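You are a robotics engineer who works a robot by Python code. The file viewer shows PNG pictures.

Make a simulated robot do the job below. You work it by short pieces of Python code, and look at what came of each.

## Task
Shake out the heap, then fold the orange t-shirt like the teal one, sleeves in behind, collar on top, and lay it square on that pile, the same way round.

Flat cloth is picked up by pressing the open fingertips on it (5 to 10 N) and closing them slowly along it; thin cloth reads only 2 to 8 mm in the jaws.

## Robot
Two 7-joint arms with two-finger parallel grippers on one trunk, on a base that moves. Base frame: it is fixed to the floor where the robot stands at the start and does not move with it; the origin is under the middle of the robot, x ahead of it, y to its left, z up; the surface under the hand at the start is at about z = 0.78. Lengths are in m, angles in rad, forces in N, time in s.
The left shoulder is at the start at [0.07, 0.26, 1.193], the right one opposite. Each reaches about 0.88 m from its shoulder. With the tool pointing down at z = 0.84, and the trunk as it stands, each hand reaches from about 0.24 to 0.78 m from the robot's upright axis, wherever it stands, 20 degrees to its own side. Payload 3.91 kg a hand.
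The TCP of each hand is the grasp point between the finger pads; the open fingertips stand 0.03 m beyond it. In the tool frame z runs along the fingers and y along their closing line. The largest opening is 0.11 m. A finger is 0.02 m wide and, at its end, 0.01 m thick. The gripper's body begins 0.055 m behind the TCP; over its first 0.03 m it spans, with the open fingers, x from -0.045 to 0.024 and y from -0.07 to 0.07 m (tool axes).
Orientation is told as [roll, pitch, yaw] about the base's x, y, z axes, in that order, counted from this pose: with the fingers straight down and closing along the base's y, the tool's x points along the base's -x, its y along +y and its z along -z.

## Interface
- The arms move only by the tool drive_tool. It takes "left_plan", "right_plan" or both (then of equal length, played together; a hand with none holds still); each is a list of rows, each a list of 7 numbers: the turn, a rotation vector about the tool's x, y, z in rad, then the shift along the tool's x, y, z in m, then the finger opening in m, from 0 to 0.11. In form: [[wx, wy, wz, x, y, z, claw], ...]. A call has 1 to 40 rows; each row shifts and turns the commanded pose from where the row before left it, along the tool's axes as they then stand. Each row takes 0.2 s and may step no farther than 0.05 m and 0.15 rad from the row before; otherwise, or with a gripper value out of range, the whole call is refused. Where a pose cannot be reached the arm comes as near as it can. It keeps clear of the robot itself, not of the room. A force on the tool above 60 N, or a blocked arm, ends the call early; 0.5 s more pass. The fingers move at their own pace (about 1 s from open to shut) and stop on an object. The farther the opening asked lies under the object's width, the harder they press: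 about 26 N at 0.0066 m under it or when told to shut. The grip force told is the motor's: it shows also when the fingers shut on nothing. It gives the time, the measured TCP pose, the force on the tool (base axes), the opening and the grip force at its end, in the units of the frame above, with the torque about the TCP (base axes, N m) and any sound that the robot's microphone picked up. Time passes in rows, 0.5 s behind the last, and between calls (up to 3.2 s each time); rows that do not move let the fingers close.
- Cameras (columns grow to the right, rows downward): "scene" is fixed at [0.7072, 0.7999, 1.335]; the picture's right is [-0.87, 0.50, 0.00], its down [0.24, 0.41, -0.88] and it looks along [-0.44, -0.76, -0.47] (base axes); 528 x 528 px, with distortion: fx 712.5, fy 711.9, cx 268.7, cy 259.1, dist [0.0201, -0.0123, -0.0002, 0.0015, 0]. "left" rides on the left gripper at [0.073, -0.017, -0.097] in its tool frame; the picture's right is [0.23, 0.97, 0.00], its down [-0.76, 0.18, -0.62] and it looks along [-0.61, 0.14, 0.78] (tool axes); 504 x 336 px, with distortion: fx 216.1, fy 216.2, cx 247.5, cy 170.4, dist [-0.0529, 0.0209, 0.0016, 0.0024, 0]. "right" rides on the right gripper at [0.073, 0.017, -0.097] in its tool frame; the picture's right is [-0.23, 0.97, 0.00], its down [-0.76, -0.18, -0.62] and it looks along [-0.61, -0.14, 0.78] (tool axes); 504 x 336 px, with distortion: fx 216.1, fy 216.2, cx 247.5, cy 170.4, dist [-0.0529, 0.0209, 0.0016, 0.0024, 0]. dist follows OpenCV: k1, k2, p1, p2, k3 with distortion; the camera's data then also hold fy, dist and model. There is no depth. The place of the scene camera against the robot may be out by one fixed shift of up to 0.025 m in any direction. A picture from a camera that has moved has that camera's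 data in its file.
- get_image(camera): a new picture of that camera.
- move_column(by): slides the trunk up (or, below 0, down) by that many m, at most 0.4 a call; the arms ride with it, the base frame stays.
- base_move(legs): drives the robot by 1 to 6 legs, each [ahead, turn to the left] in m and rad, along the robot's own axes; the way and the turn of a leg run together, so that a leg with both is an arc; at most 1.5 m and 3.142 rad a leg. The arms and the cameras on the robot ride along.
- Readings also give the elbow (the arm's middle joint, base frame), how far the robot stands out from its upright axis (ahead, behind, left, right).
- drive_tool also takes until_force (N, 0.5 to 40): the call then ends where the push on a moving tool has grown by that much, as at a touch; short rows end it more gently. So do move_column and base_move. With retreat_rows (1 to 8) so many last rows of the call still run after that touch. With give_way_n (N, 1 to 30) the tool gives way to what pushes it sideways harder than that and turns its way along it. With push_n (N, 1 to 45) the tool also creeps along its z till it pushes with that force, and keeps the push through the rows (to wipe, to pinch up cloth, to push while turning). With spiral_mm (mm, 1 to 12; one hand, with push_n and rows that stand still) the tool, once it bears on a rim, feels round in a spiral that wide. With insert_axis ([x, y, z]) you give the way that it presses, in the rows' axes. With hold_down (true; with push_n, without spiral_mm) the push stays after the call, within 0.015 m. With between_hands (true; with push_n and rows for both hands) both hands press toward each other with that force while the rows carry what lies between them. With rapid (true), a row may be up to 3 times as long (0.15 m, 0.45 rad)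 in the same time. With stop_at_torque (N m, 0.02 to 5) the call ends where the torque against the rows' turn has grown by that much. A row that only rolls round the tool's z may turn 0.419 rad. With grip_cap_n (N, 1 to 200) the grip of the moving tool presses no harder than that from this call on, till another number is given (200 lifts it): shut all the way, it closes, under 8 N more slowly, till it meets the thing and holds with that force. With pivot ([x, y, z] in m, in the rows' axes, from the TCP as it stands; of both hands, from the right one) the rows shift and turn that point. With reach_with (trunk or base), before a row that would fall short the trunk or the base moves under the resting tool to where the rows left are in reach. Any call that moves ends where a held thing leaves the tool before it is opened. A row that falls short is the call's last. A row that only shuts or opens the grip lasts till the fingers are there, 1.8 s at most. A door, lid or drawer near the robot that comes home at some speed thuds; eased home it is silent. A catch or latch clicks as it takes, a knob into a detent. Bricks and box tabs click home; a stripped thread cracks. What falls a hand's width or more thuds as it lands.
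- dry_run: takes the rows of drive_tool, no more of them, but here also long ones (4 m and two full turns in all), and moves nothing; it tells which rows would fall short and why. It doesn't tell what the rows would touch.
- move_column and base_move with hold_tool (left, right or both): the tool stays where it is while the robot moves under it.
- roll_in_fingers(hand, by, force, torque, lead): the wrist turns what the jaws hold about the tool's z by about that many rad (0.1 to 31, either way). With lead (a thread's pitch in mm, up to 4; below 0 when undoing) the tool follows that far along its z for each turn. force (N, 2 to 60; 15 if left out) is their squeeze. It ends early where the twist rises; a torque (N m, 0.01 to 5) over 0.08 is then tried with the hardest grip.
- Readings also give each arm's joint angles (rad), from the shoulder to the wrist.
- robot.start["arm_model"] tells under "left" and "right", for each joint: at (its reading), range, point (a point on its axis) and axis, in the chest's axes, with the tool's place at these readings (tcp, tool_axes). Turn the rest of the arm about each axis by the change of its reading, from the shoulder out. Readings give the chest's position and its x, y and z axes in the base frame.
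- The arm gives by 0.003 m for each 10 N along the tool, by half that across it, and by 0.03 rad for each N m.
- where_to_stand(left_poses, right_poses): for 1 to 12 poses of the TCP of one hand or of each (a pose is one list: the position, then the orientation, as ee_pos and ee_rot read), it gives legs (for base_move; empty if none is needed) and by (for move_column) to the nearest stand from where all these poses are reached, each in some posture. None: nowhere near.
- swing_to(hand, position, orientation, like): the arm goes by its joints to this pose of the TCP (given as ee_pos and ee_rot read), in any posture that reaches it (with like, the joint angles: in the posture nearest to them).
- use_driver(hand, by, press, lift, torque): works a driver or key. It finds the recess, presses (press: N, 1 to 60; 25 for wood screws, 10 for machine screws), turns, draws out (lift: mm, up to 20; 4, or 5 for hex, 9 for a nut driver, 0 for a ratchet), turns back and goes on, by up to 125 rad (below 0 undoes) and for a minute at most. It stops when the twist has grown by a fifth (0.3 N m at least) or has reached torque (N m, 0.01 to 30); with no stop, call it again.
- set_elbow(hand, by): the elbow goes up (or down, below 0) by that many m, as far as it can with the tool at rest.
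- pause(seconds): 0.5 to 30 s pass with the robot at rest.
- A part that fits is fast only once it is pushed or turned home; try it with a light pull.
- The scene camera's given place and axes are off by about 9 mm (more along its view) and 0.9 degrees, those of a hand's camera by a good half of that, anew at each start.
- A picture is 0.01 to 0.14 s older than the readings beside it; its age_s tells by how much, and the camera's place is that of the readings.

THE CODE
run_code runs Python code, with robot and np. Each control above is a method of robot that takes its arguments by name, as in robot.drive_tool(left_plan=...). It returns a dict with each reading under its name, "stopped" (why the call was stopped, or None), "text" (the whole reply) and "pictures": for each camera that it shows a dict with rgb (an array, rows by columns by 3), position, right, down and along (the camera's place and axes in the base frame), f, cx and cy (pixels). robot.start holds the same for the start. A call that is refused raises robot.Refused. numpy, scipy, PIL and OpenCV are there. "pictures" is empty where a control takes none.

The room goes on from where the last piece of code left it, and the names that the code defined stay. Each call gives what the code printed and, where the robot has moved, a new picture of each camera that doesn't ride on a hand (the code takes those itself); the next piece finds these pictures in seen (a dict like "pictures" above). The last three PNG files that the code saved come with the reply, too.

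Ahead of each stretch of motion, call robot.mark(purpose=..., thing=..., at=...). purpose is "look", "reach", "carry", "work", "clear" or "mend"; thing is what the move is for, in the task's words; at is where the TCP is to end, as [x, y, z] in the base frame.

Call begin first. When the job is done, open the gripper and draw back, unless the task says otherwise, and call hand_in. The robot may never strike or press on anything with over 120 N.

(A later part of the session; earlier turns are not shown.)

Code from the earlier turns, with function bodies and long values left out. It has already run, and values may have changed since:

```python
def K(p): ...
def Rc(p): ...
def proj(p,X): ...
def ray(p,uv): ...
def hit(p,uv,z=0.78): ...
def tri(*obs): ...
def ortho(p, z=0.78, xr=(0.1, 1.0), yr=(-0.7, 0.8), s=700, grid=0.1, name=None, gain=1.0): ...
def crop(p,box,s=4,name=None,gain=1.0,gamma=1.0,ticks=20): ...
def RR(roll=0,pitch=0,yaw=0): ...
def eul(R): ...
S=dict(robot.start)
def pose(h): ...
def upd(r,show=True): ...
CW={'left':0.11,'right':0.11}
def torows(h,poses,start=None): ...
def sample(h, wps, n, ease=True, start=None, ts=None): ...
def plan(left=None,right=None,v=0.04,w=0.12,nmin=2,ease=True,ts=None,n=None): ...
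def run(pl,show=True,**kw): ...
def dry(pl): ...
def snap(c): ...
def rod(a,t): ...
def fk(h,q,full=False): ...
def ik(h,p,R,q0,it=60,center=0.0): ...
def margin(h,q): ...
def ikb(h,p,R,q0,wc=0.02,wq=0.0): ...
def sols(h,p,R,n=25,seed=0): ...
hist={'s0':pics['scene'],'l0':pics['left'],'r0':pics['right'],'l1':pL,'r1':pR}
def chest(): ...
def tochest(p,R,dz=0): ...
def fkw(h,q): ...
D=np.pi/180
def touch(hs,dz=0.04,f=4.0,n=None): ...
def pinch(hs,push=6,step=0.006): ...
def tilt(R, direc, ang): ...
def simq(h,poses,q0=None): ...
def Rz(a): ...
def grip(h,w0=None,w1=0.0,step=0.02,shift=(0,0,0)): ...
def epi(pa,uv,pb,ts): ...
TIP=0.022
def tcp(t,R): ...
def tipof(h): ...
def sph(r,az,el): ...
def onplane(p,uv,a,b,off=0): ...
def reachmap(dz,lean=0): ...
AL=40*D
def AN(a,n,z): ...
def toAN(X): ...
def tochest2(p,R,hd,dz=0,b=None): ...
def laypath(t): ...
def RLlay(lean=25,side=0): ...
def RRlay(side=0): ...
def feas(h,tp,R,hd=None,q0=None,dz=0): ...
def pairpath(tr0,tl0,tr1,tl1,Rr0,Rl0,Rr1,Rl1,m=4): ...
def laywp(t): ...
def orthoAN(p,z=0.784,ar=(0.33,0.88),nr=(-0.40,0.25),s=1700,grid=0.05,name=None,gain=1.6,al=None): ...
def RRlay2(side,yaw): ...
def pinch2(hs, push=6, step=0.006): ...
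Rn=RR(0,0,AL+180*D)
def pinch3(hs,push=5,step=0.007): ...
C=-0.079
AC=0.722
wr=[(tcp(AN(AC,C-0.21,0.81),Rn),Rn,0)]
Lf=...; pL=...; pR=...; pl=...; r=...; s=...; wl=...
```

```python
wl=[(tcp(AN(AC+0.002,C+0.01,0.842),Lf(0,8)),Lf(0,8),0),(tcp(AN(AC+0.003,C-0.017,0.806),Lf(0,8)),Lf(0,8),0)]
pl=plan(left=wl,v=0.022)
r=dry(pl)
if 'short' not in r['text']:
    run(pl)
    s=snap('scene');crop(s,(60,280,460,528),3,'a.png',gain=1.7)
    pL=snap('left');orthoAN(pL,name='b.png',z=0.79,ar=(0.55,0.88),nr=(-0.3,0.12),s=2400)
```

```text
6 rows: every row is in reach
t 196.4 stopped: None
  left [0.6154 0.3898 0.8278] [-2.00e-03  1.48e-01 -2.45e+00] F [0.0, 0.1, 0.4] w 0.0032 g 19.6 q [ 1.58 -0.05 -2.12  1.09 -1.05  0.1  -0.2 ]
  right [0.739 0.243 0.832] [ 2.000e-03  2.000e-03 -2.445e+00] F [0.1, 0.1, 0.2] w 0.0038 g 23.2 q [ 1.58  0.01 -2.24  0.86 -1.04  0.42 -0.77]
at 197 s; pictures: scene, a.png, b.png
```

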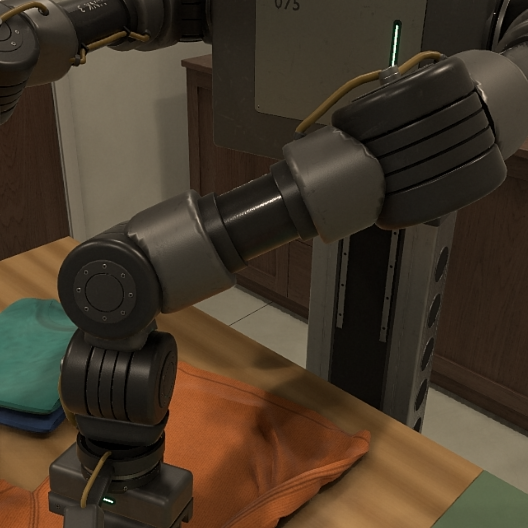

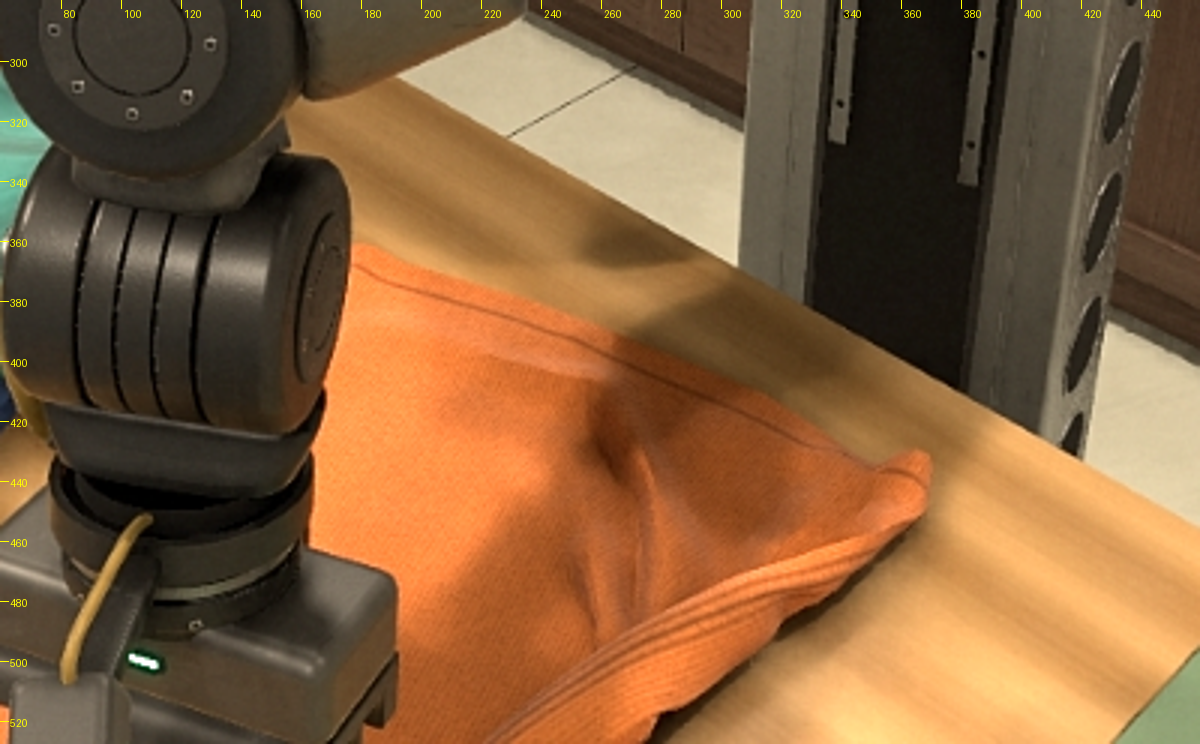

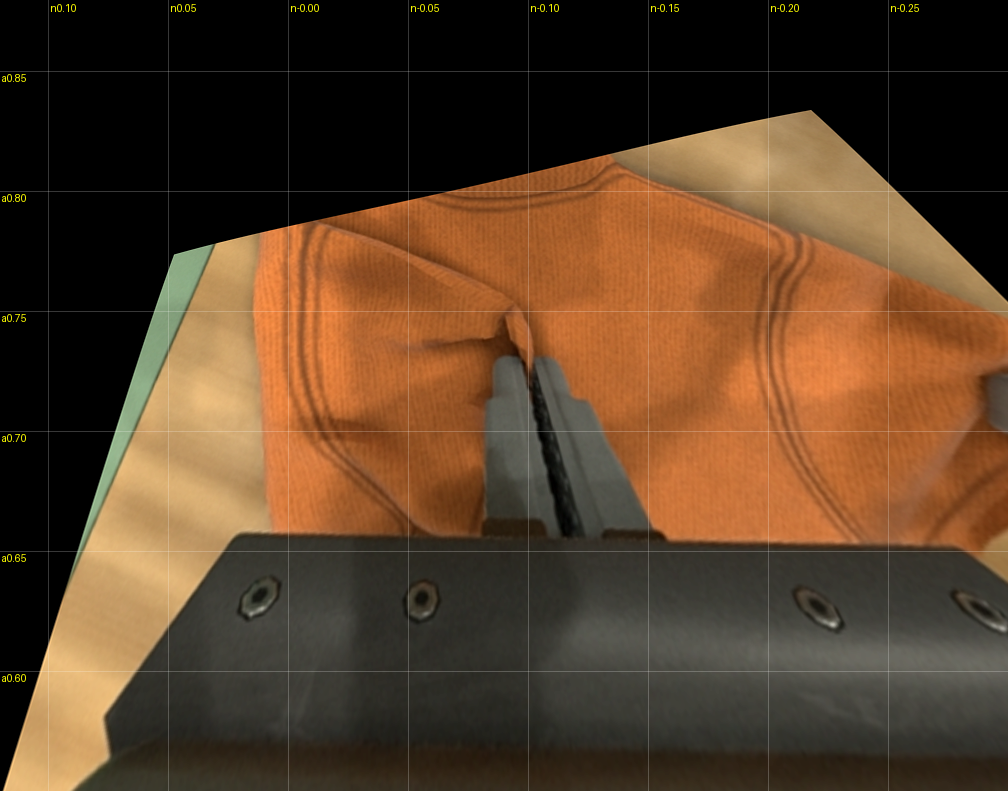

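```python
C=-0.084
L8=Lf(0,8)
pl=plan(left=[(tcp(AN(AC+0.003,-0.109,0.803),L8),L8,0)],n=1)
pl['left_plan']+=[[0,0,0,0,0,0,0.026]]
run(pl,show=False)
robot.mark(purpose="clear",thing="left sleeve of the orange t-shirt",at=[float(x) for x in AN(0.66,-0.02,0.93)])
pl=plan(left=[(tcp(AN(AC+0.003,-0.126,0.808),L8),L8,0.026),(tcp(AN(AC,-0.125,0.86),L8),L8,0.035),(AN(0.62,0.0,0.96),Rn,0.06)],v=0.04,ts=[0,1,2,5])
run(pl,show=False)
Rf=lambda ln,sd=0: Lf(sd,ln)
wr=[(tcp(AN(AC,C-0.172,0.858),Rf(6)),Rf(6),0),(tcp(AN(AC,C-0.095,0.888),Rf(12)),Rf(12),0),(tcp(AN(AC+0.001,C-0.03,0.862),Rf(19,3)),Rf(19,3),0),(tcp(AN(AC+0.003,C+0.022,0.812),Rf(24,6)),Rf(24,6),0)]
wl=[(AN(0.56,0.03,0.97),Rn,0.06),(AN(0.51,0.045,0.965),Rn,0.06),(AN(0.48,0.05,0.955),Rn,0.06),(AN(0.465,0.05,0.945),Rn,0.06)]
pl=plan(left=wl,right=wr,v=0.028,ts=[0,1,2.2,3.3,4.4])
r=dry(pl)
if 'short' not in r['text']:
    robot.mark(purpose="work",thing="right sleeve of the orange t-shirt (fold it onto the back)",at=[float(x) for x in wr[-1][0]])
    run(pl)
    s=snap('scene');crop(s,(60,280,460,528),3,'a.png',gain=1.7)
    pR=snap('right');orthoAN(pR,name='b.png',z=0.79,ar=(0.6,0.9),nr=(-0.28,0.1),s=2600)
    pL=snap('left');hist['l29']=pL;orthoAN(pL,name='c.png',z=0.79,ar=(0.36,0.58),nr=(-0.25,0.13),s=3000)
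```

```text
15 rows: every row is in reach
t 204.0 stopped: None
  left [0.3253 0.3374 0.9457] [-5.000e-03 -2.000e-03 -2.444e+00] F [0.6, 0.9, 0.1] w 0.0608 g 0.1 q [ 1.87  0.34 -1.89  2.48 -1.22  0.02  0.68]
  right [0.5896 0.4107 0.8315] [-0.113  0.415 -2.487] F [0.5, -0.2, 0.2] w 0.0038 g 22.6 q [ 1.56 -0.2  -2.07  1.15 -0.88 -0.18 -0.31]
at 204 s; pictures: scene, a.png, b.png, c.png
```

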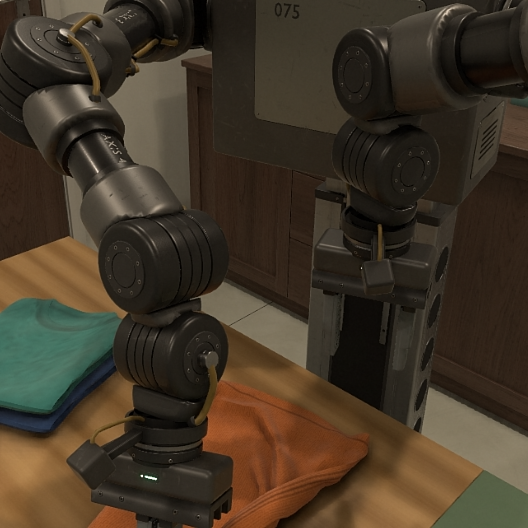

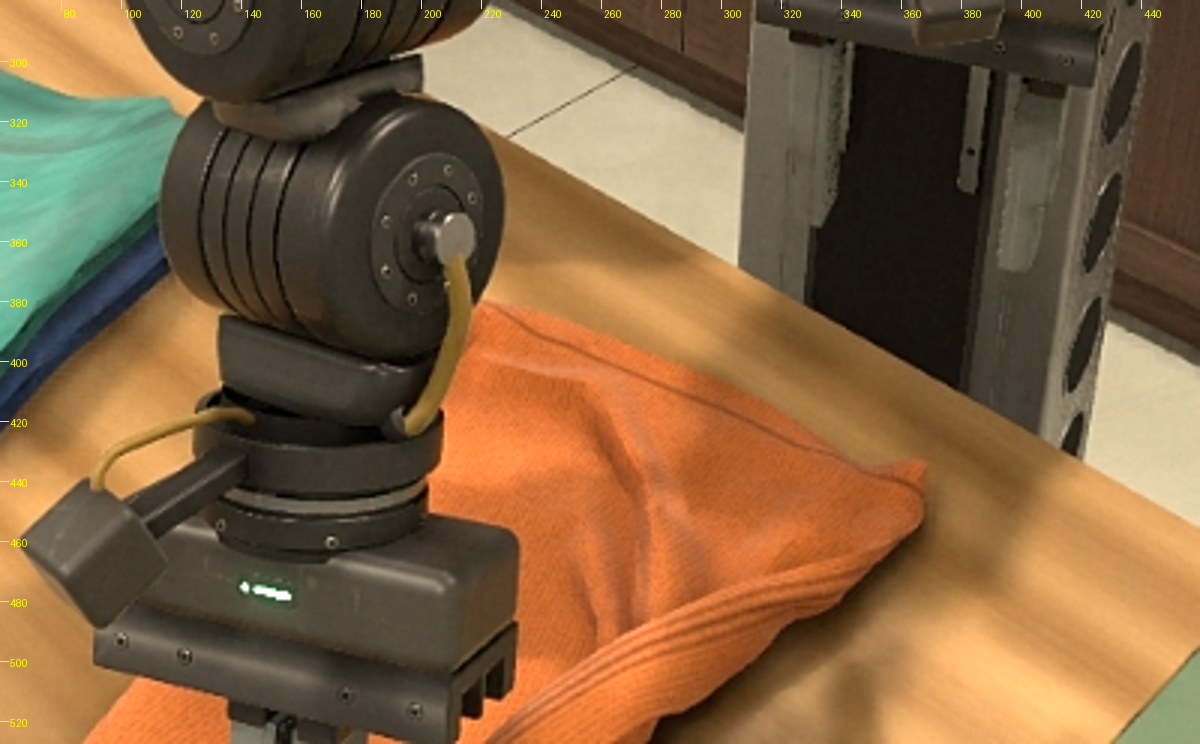

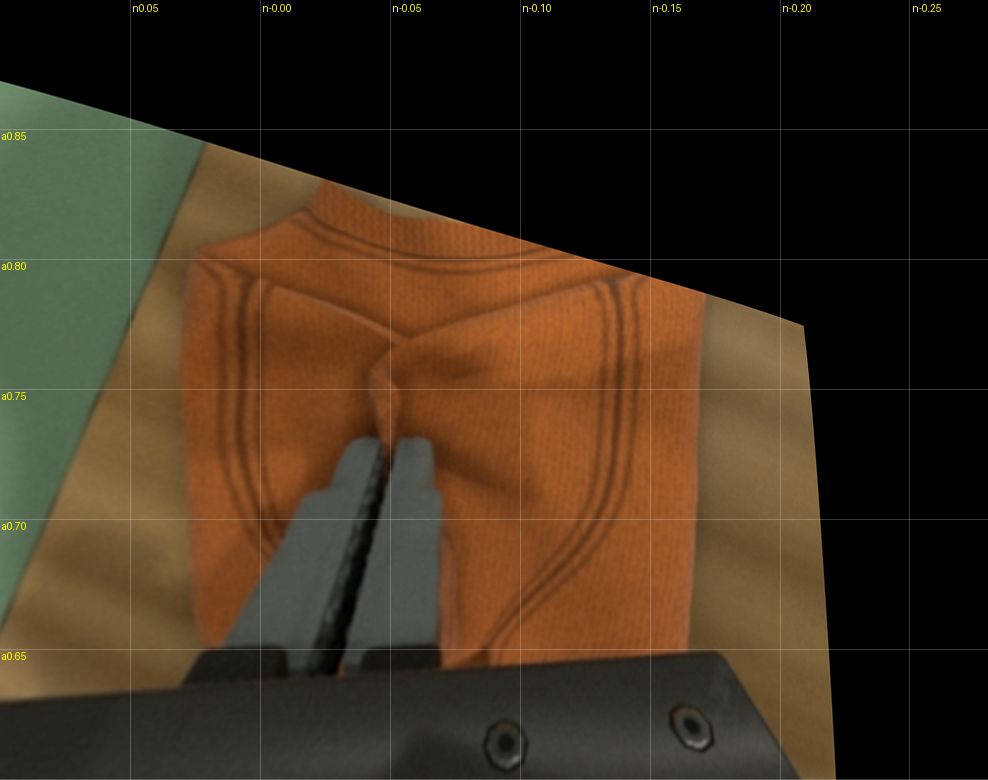

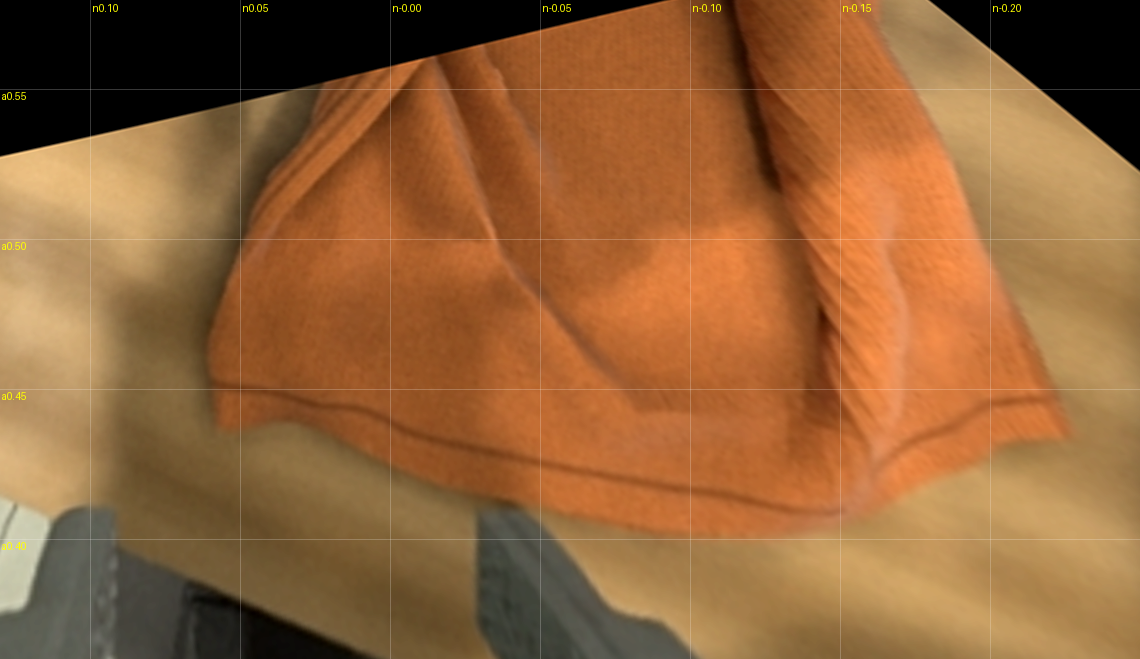

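```python
Rr_=Rf(24,6)
robot.mark(purpose="clear",thing="right sleeve of the orange t-shirt",at=[float(x) for x in AN(0.56,-0.27,0.98)])
run({'right_plan':[[0,0,0,0,0,0,0.026]]},show=False)
G=AN(0.453,0.047,0); Lg=RR(0,0,AL+178*D)
wr=[(tcp(AN(AC+0.003,C+0.038,0.815),Rr_),Rr_,0.026),(tcp(AN(AC-0.005,C+0.03,0.87),Rr_),Rr_,0.035),(AN(0.66,-0.19,0.97),Rf(10),0.06),(AN(0.56,-0.27,0.98),Rn,0.07)]
wl=[(AN(0.464,0.05,0.938),Rn,0.055),(AN(0.461,0.049,0.92),Rn,0.048),(G+[0,0,0.862],Lg,0.035),(G+[0,0,0.826],Lg,0.035)]
pl=plan(left=wl,right=wr,v=0.042,ts=[0,1,2.2,5.5,8.5])
r=dry(pl)
if 'short' not in r['text']:
    robot.mark(purpose="reach",thing="left hem corner of the orange t-shirt",at=[float(x) for x in G+[0,0,0.812]])
    run(pl,show=False); touch(['left'],0.02)
    pL=snap('left');crop(pL,(150,40,400,220),4,'b.png',gain=1.8,ticks=10)
    pR=snap('right');hist['r30']=pR;orthoAN(pR,name='c.png',z=0.79,ar=(0.36,0.7),nr=(-0.35,0.1),s=2400)
```

```text
15 rows: every row is in reach
t 210.1 stopped: stopped in row 4 (left hand): the force on the tool changed by as much as was asked; the commanded pose now lies on the row's line, as far along as the tool got
  left [0.3163 0.3267 0.8137] [ 3.000e-03 -2.000e-03 -2.478e+00] F [0.4, 0.8, 1.4] w 0.0358 g 0.1 q [ 1.53  0.29 -2.07  2.31 -1.2  -0.36  0.52]
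  right [0.6034 0.1529 0.979 ] [ 2.000e-03  2.000e-03 -2.447e+00] F [0.1, 0.5, 0.2] w 0.0687 g 0.1 q [ 1.96  0.34 -1.99  1.92 -1.18  0.25 -0.18]
at 210 s; pictures: scene, b.png, c.png
```

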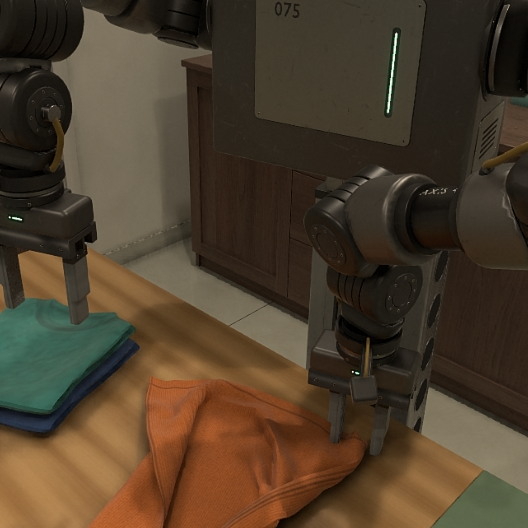

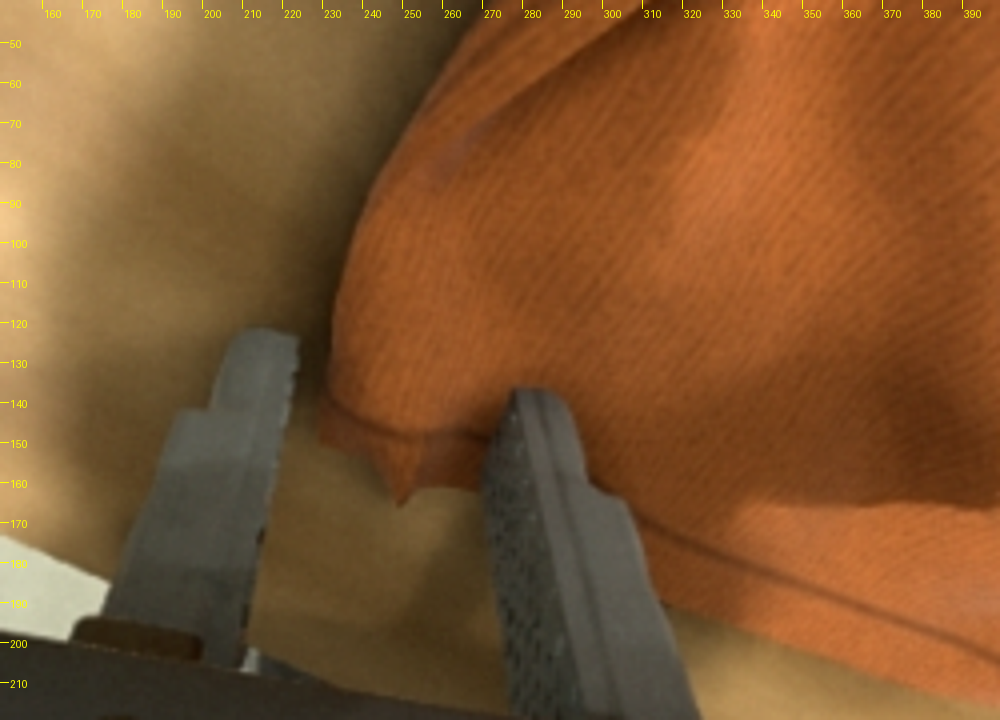

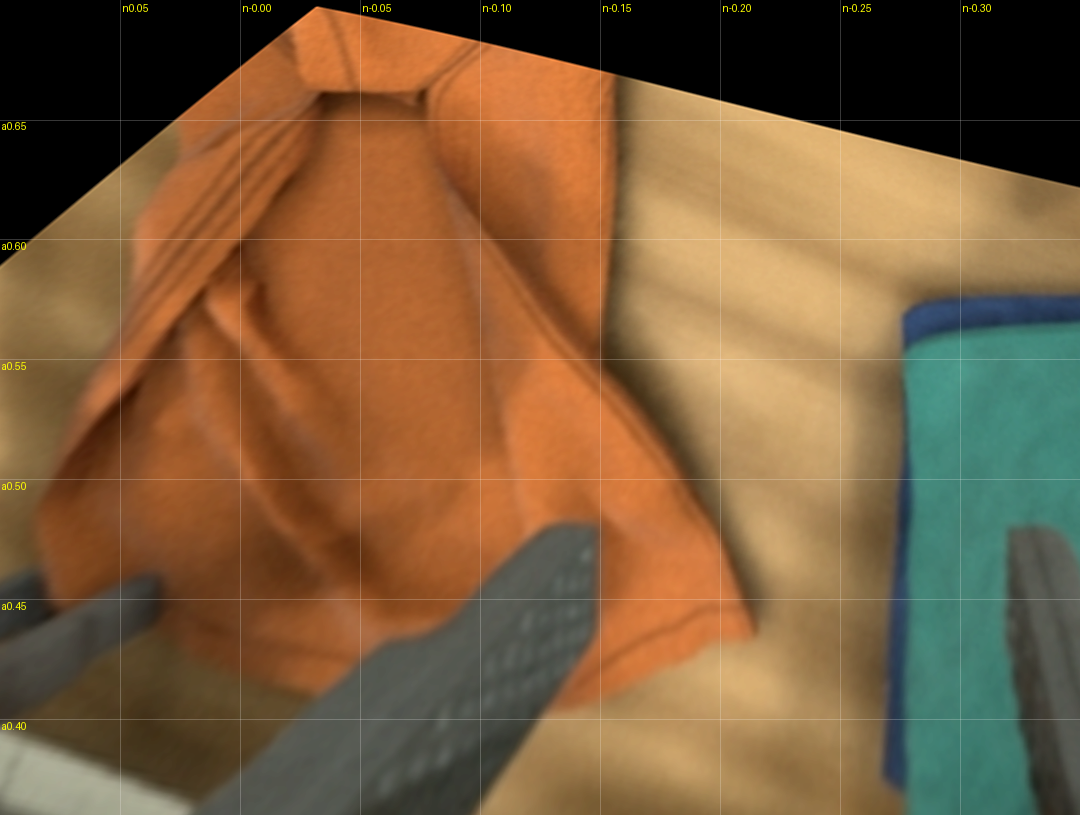

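```python
pl_=snap('left'); pr_=snap('right'); ps_=snap('scene')
hist['c0l']=pl_; hist['c0r']=pr_; hist['c0s']=ps_
crop(pl_,(0,0,504,336),2.2,'a.png',1.3)
orthoAN(pr_,name='b.png',ar=(0.30,0.90),nr=(-0.52,0.15),s=1500)
crop(ps_,(0,0,528,528),2,'c.png',1.2)
```

```text
at 210 s; pictures: a.png, b.png, c.png
```

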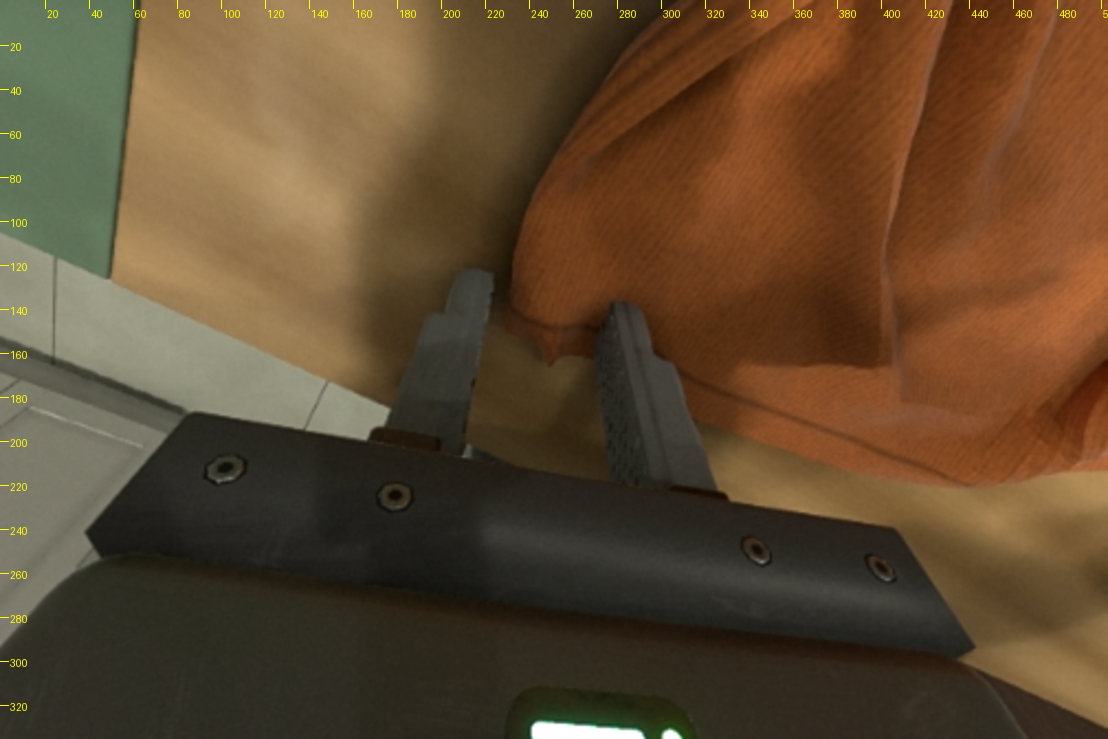

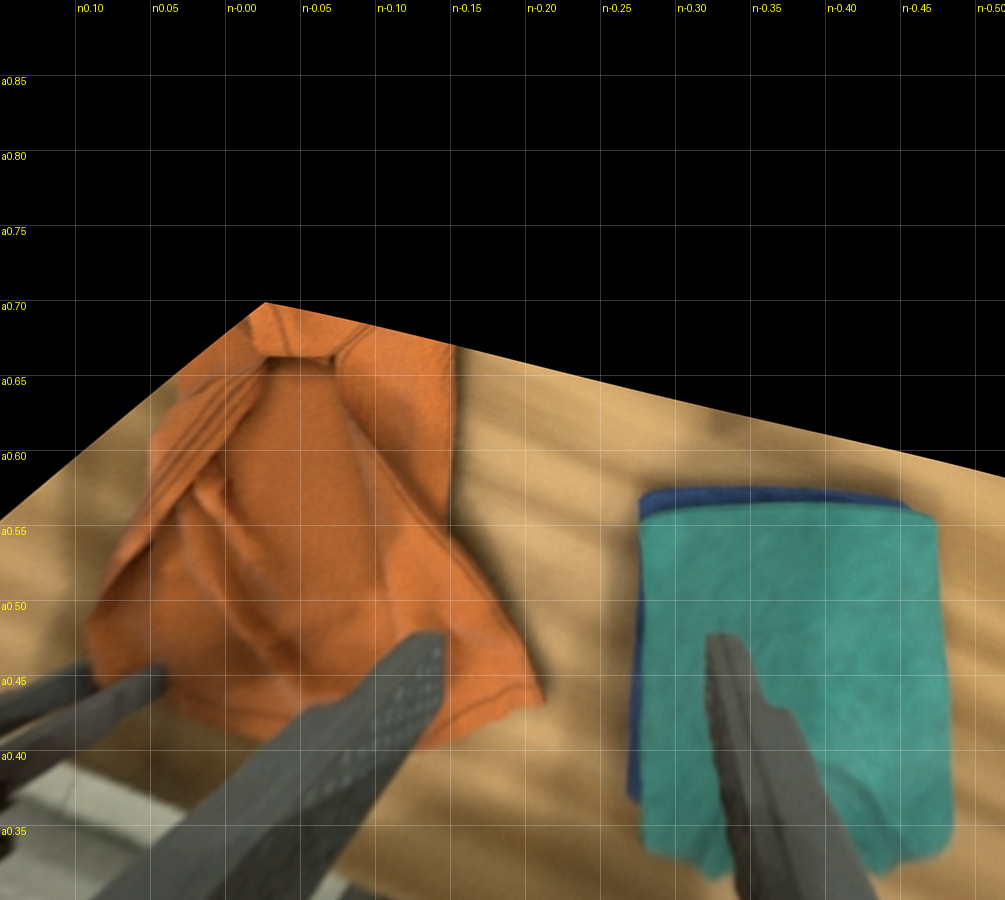

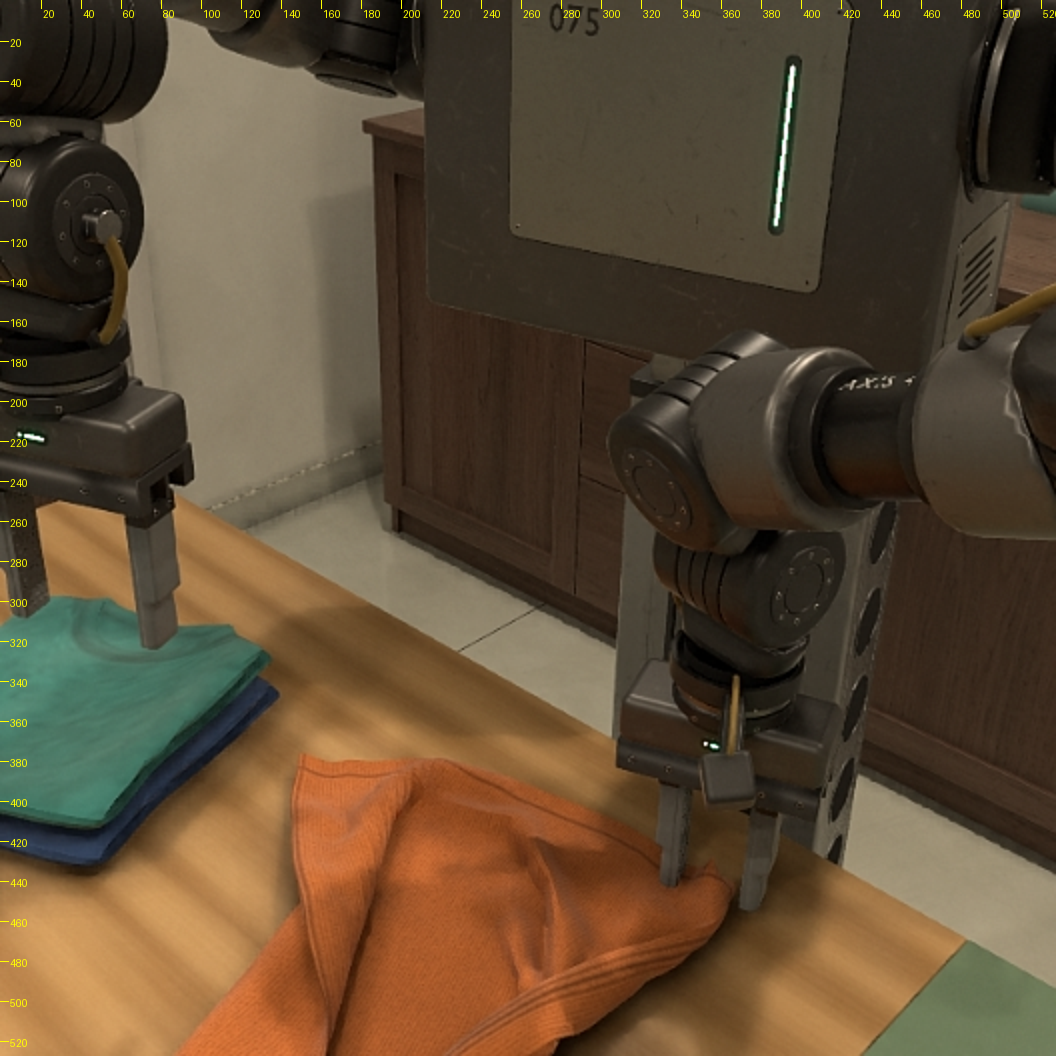

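```python
robot.mark(purpose='reach',thing='left hem corner of the orange t-shirt',at=[float(x) for x in pose('left')[0]])
r=pinch3(['left'])
pl_=snap('left'); crop(pl_,(120,20,420,240),3.5,'a.png',1.4)
print(toAN(pose('left')[0]), TIP)
```

```text
t 212.4 stopped: None
  left [0.3165 0.3266 0.8132] [ 0.    -0.005 -2.478] F [-0.3, 0.5, 6.2] w 0.0028 g 20.9 q [ 1.53  0.29 -2.07  2.31 -1.2  -0.36  0.52]
  right [0.6033 0.1529 0.979 ] [ 2.000e-03  2.000e-03 -2.447e+00] F [0.1, 0.4, -0.2] w 0.0687 g 0.1 q [ 1.96  0.34 -1.99  1.92 -1.18  0.25 -0.18]
[0.4523875  0.04674784 0.8132    ] 0.022
at 213 s; pictures: scene, a.png
```

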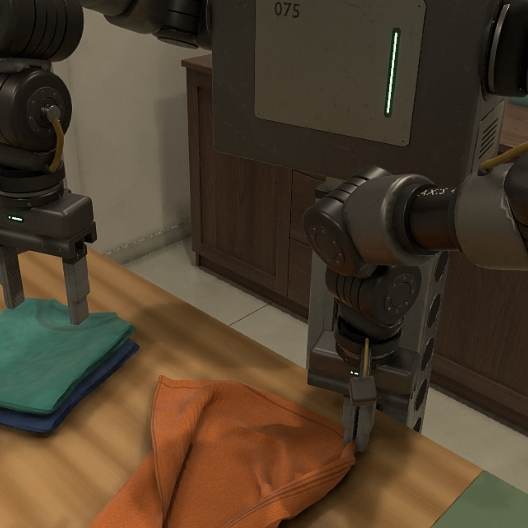

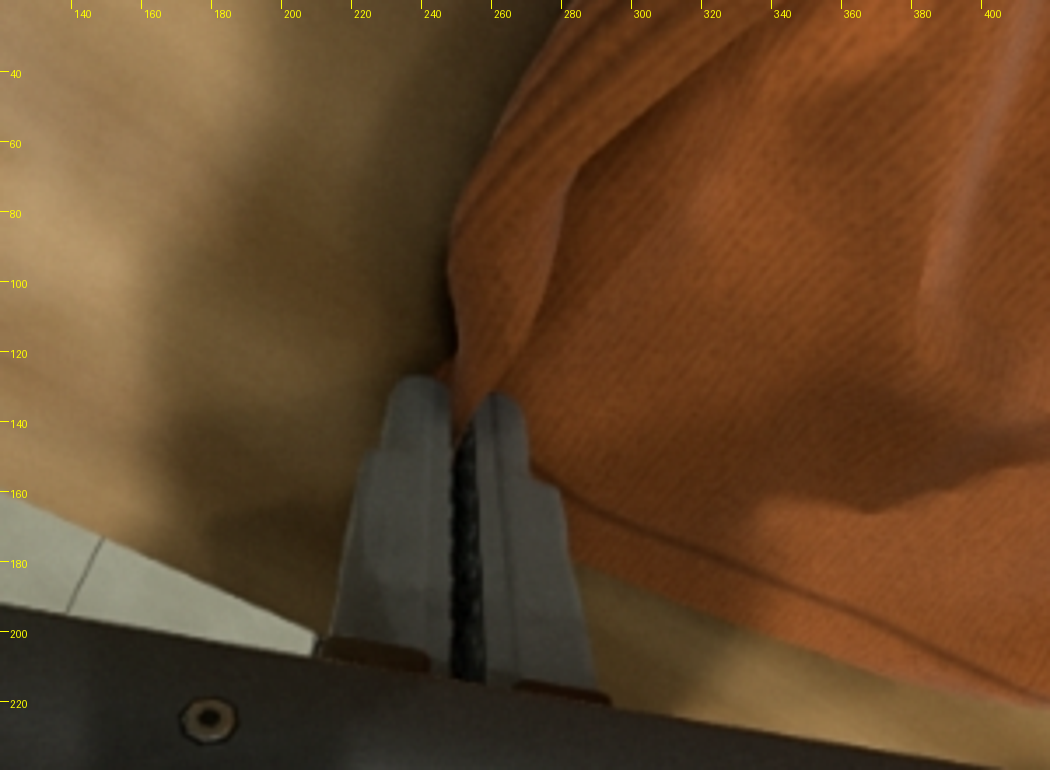

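```python
p,R=pose('left')
R1=Lf(8);R2=Lf(16);R3=Lf(22)
wp=[(tcp(AN(0.447,0.046,0.828),R1),R1,0),(tcp(AN(0.436,0.012,0.848),R2),R2,0),(tcp(AN(0.428,-0.022,0.83),R3),R3,0),(tcp(AN(0.425,-0.032,0.808),R3),R3,0)]
pl=plan(left=wp,v=0.02,w=0.08)
r=dry(pl)
if 'short' not in r['text']:
    robot.mark(purpose='work',thing='left hem corner of the orange t-shirt',at=[float(x) for x in wp[-1][0]])
    run(pl)
    pl_=snap('left'); crop(pl_,(0,0,504,336),2.2,'a.png',1.4)
    pr_=snap('right'); orthoAN(pr_,name='b.png',ar=(0.33,0.72),nr=(-0.28,0.15),s=2300)
    ps_=snap('scene'); crop(ps_,(120,300,440,528),3.3,'c.png',1.3)
```

```text
11 rows: every row is in reach
t 215.1 stopped: None
  left [0.3515 0.2424 0.8266] [-0.382  0.005 -2.443] F [-0.4, 0.6, -0.2] w 0.0027 g 20.1 q [ 1.67 -0.28 -2.15  1.98 -1.24  0.13  0.79]
  right [0.6036 0.1527 0.979 ] [ 0.000e+00  2.000e-03 -2.447e+00] F [0.1, 0.3, 0.0] w 0.0687 g 0.0 q [ 1.96  0.34 -1.99  1.92 -1.18  0.25 -0.18]
at 215 s; pictures: scene, a.png, b.png, c.png
```

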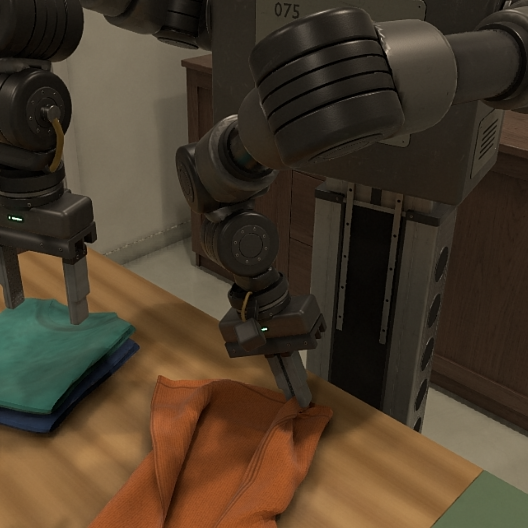

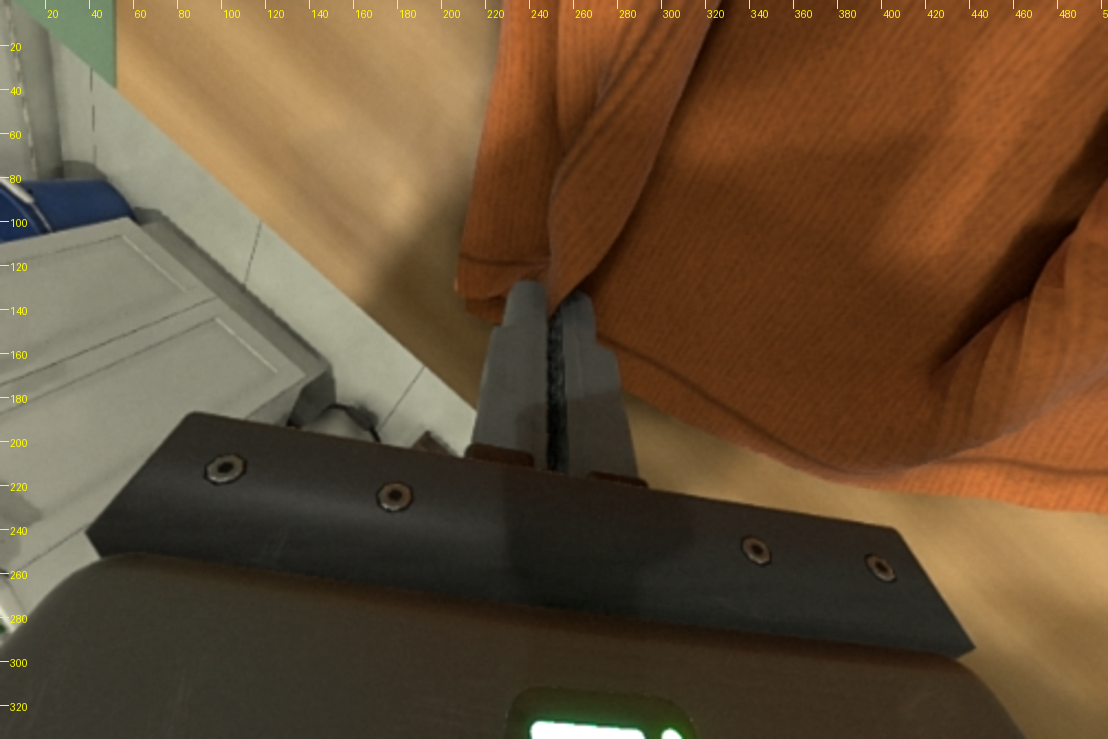

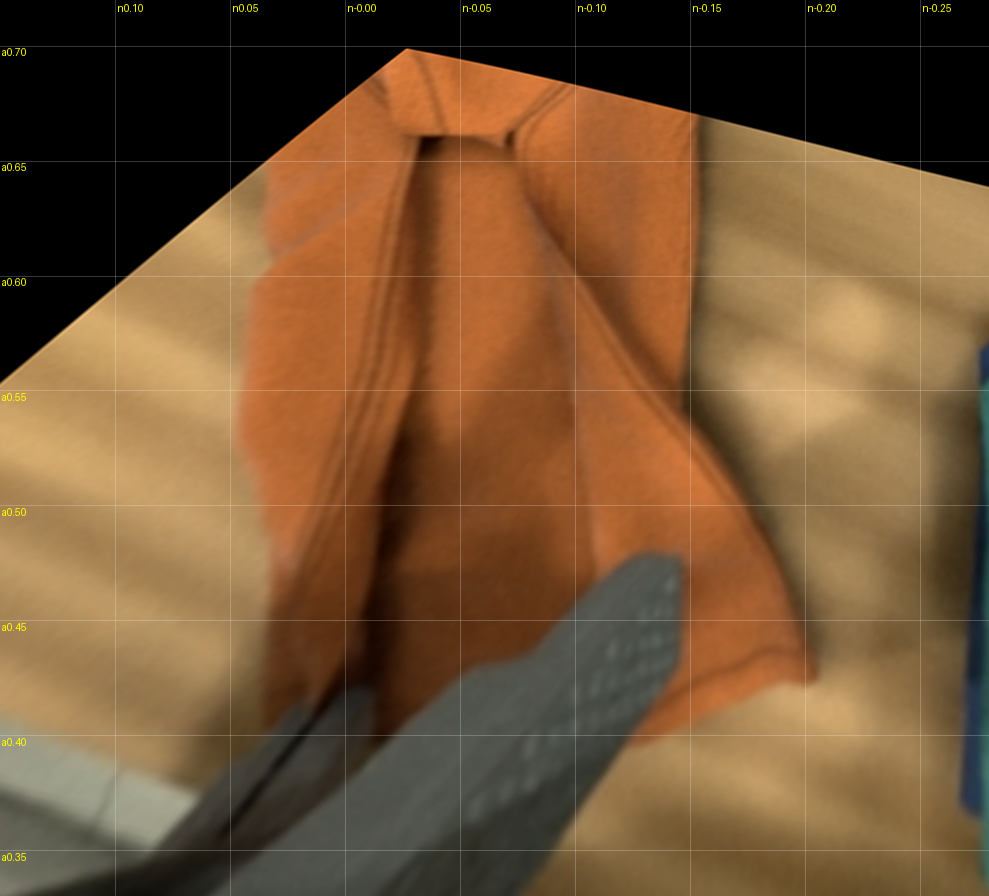

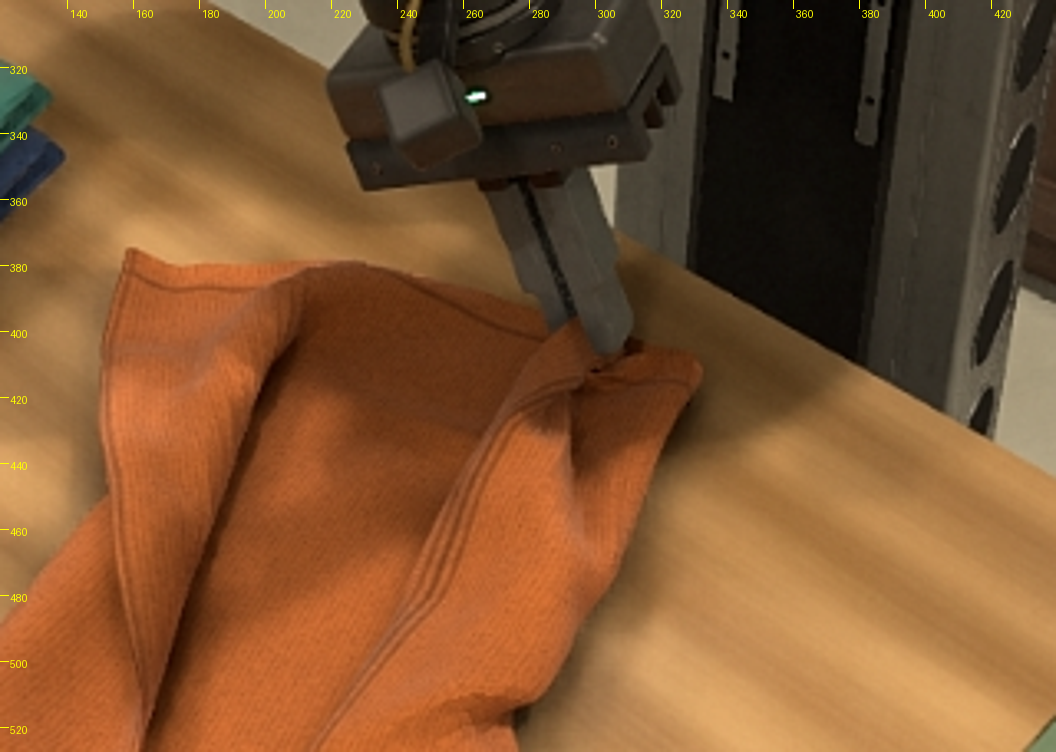

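```python
hist['c1l']=pl_; hist['c1r']=pr_; hist['c1s']=ps_
orthoAN(pl_,z=0.788,name='a.png',ar=(0.33,0.62),nr=(-0.28,0.10),s=2600,grid=0.025)
orthoAN(ps_,z=0.788,name='b.png',ar=(0.33,0.62),nr=(-0.28,0.10),s=2600,grid=0.025,gain=1.3)
print(toAN(tipof('left')))
```

```text
[ 0.42517463 -0.03204953  0.80618599]
at 215 s; pictures: a.png, b.png
```

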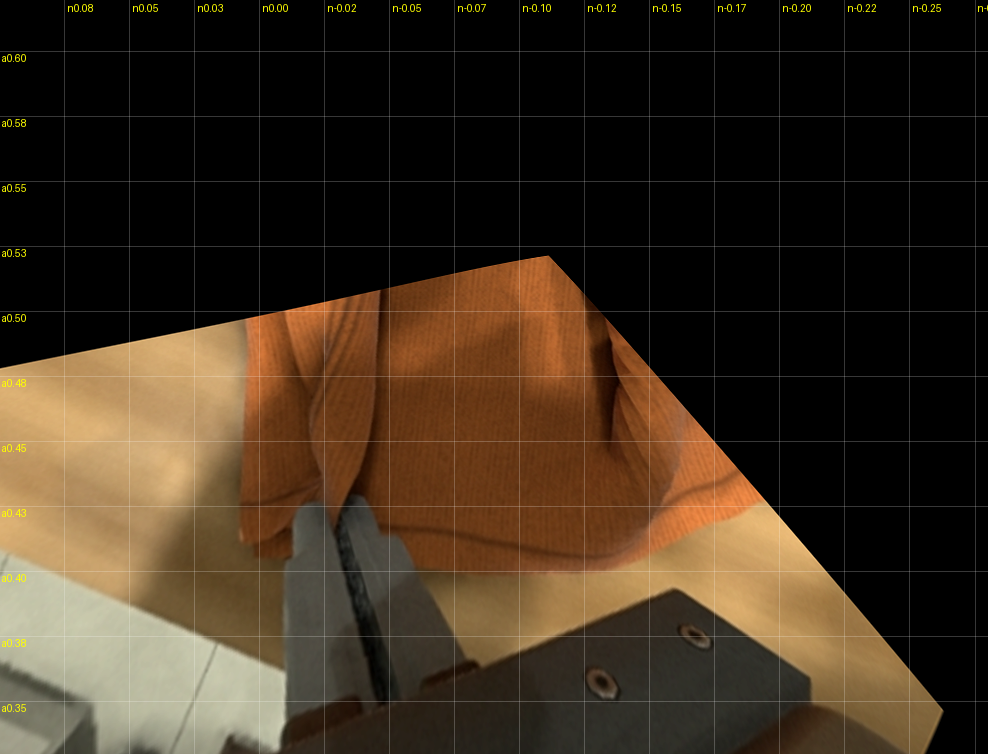

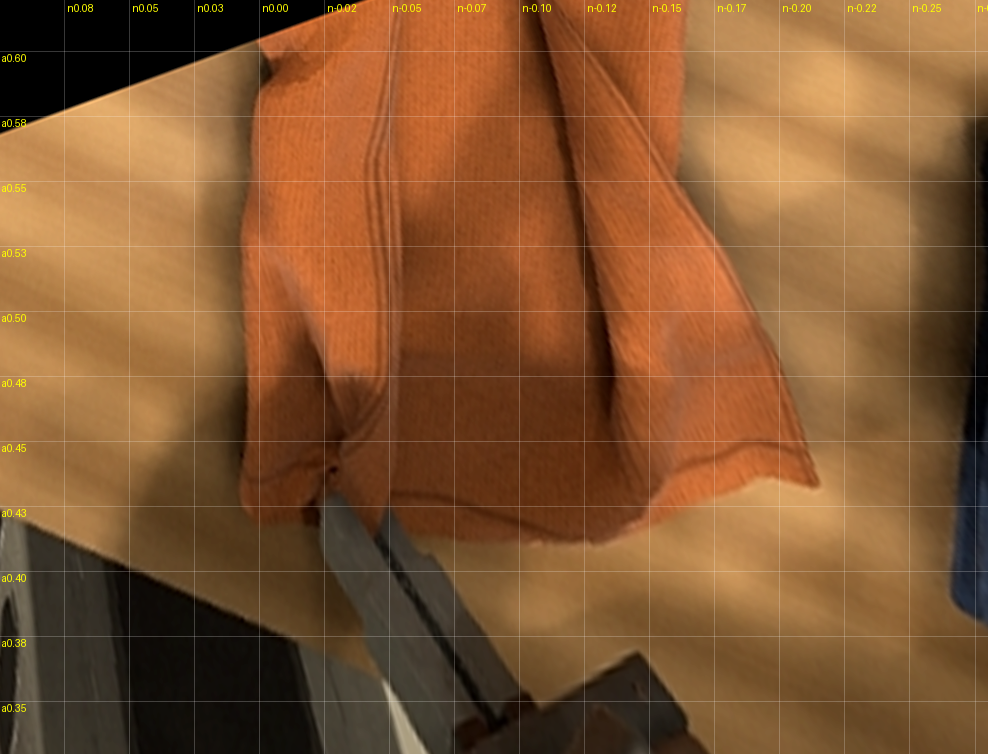

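```python
R3=Lf(22);R2=Lf(12)
wl=[(tcp(AN(0.425,-0.034,0.803),R3),R3,0.0),(tcp(AN(0.425,-0.037,0.802),R3),R3,0.022),(tcp(AN(0.425,-0.052,0.803),R3),R3,0.026),(tcp(AN(0.425,-0.064,0.83),R3),R3,0.026)]
pl=plan(left=wl,n=9,ease=False)
r=dry(pl)
robot.mark(purpose='clear',thing='left hem corner of the orange t-shirt',at=[float(x) for x in wl[-1][0]])
run(pl,show=False)
Rg=RR(0,0,AL+np.pi-8*D)
wl=[(AN(0.45,-0.02,0.92),R2,0.04),(AN(0.58,0.085,0.98),Rn,0.05)]
wr=[(AN(0.53,-0.26,0.96),Rn,0.06),(AN(0.452,-0.207,0.875),Rg,0.035)]
pl=plan(left=wl,right=wr,v=0.035)
r=dry(pl)
if 'short' not in r['text']:
    robot.mark(purpose='reach',thing='right hem corner of the orange t-shirt',at=[float(x) for x in wr[-1][0]])
    run(pl)
    pl_=snap('left'); orthoAN(pl_,name='a.png',ar=(0.33,0.85),nr=(-0.28,0.15),s=1900,z=0.788)
    pr_=snap('right'); orthoAN(pr_,name='b.png',ar=(0.33,0.62),nr=(-0.30,0.08),s=2600,grid=0.025,z=0.786)
    ps_=snap('scene'); crop(ps_,(60,300,380,528),3.3,'c.png',1.3)
```

```text
9 rows: every row is in reach
10 rows: every row is in reach
t 220.6 stopped: None
  left [0.3902 0.4381 0.9798] [-2.000e-03 -3.000e-03 -2.449e+00] F [0.3, 0.5, -0.1] w 0.0508 g 0.0 q [ 2.01  0.52 -2.03  2.13 -1.18  0.21  0.16]
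  right [0.479  0.1322 0.8755] [-2.000e-03  4.000e-03 -2.587e+00] F [-0.3, 0.5, -0.1] w 0.0342 g 0.1 q [ 1.74  0.18 -2.01  2.22 -1.14 -0.12  0.39]
at 221 s; pictures: scene, a.png, b.png, c.png
```

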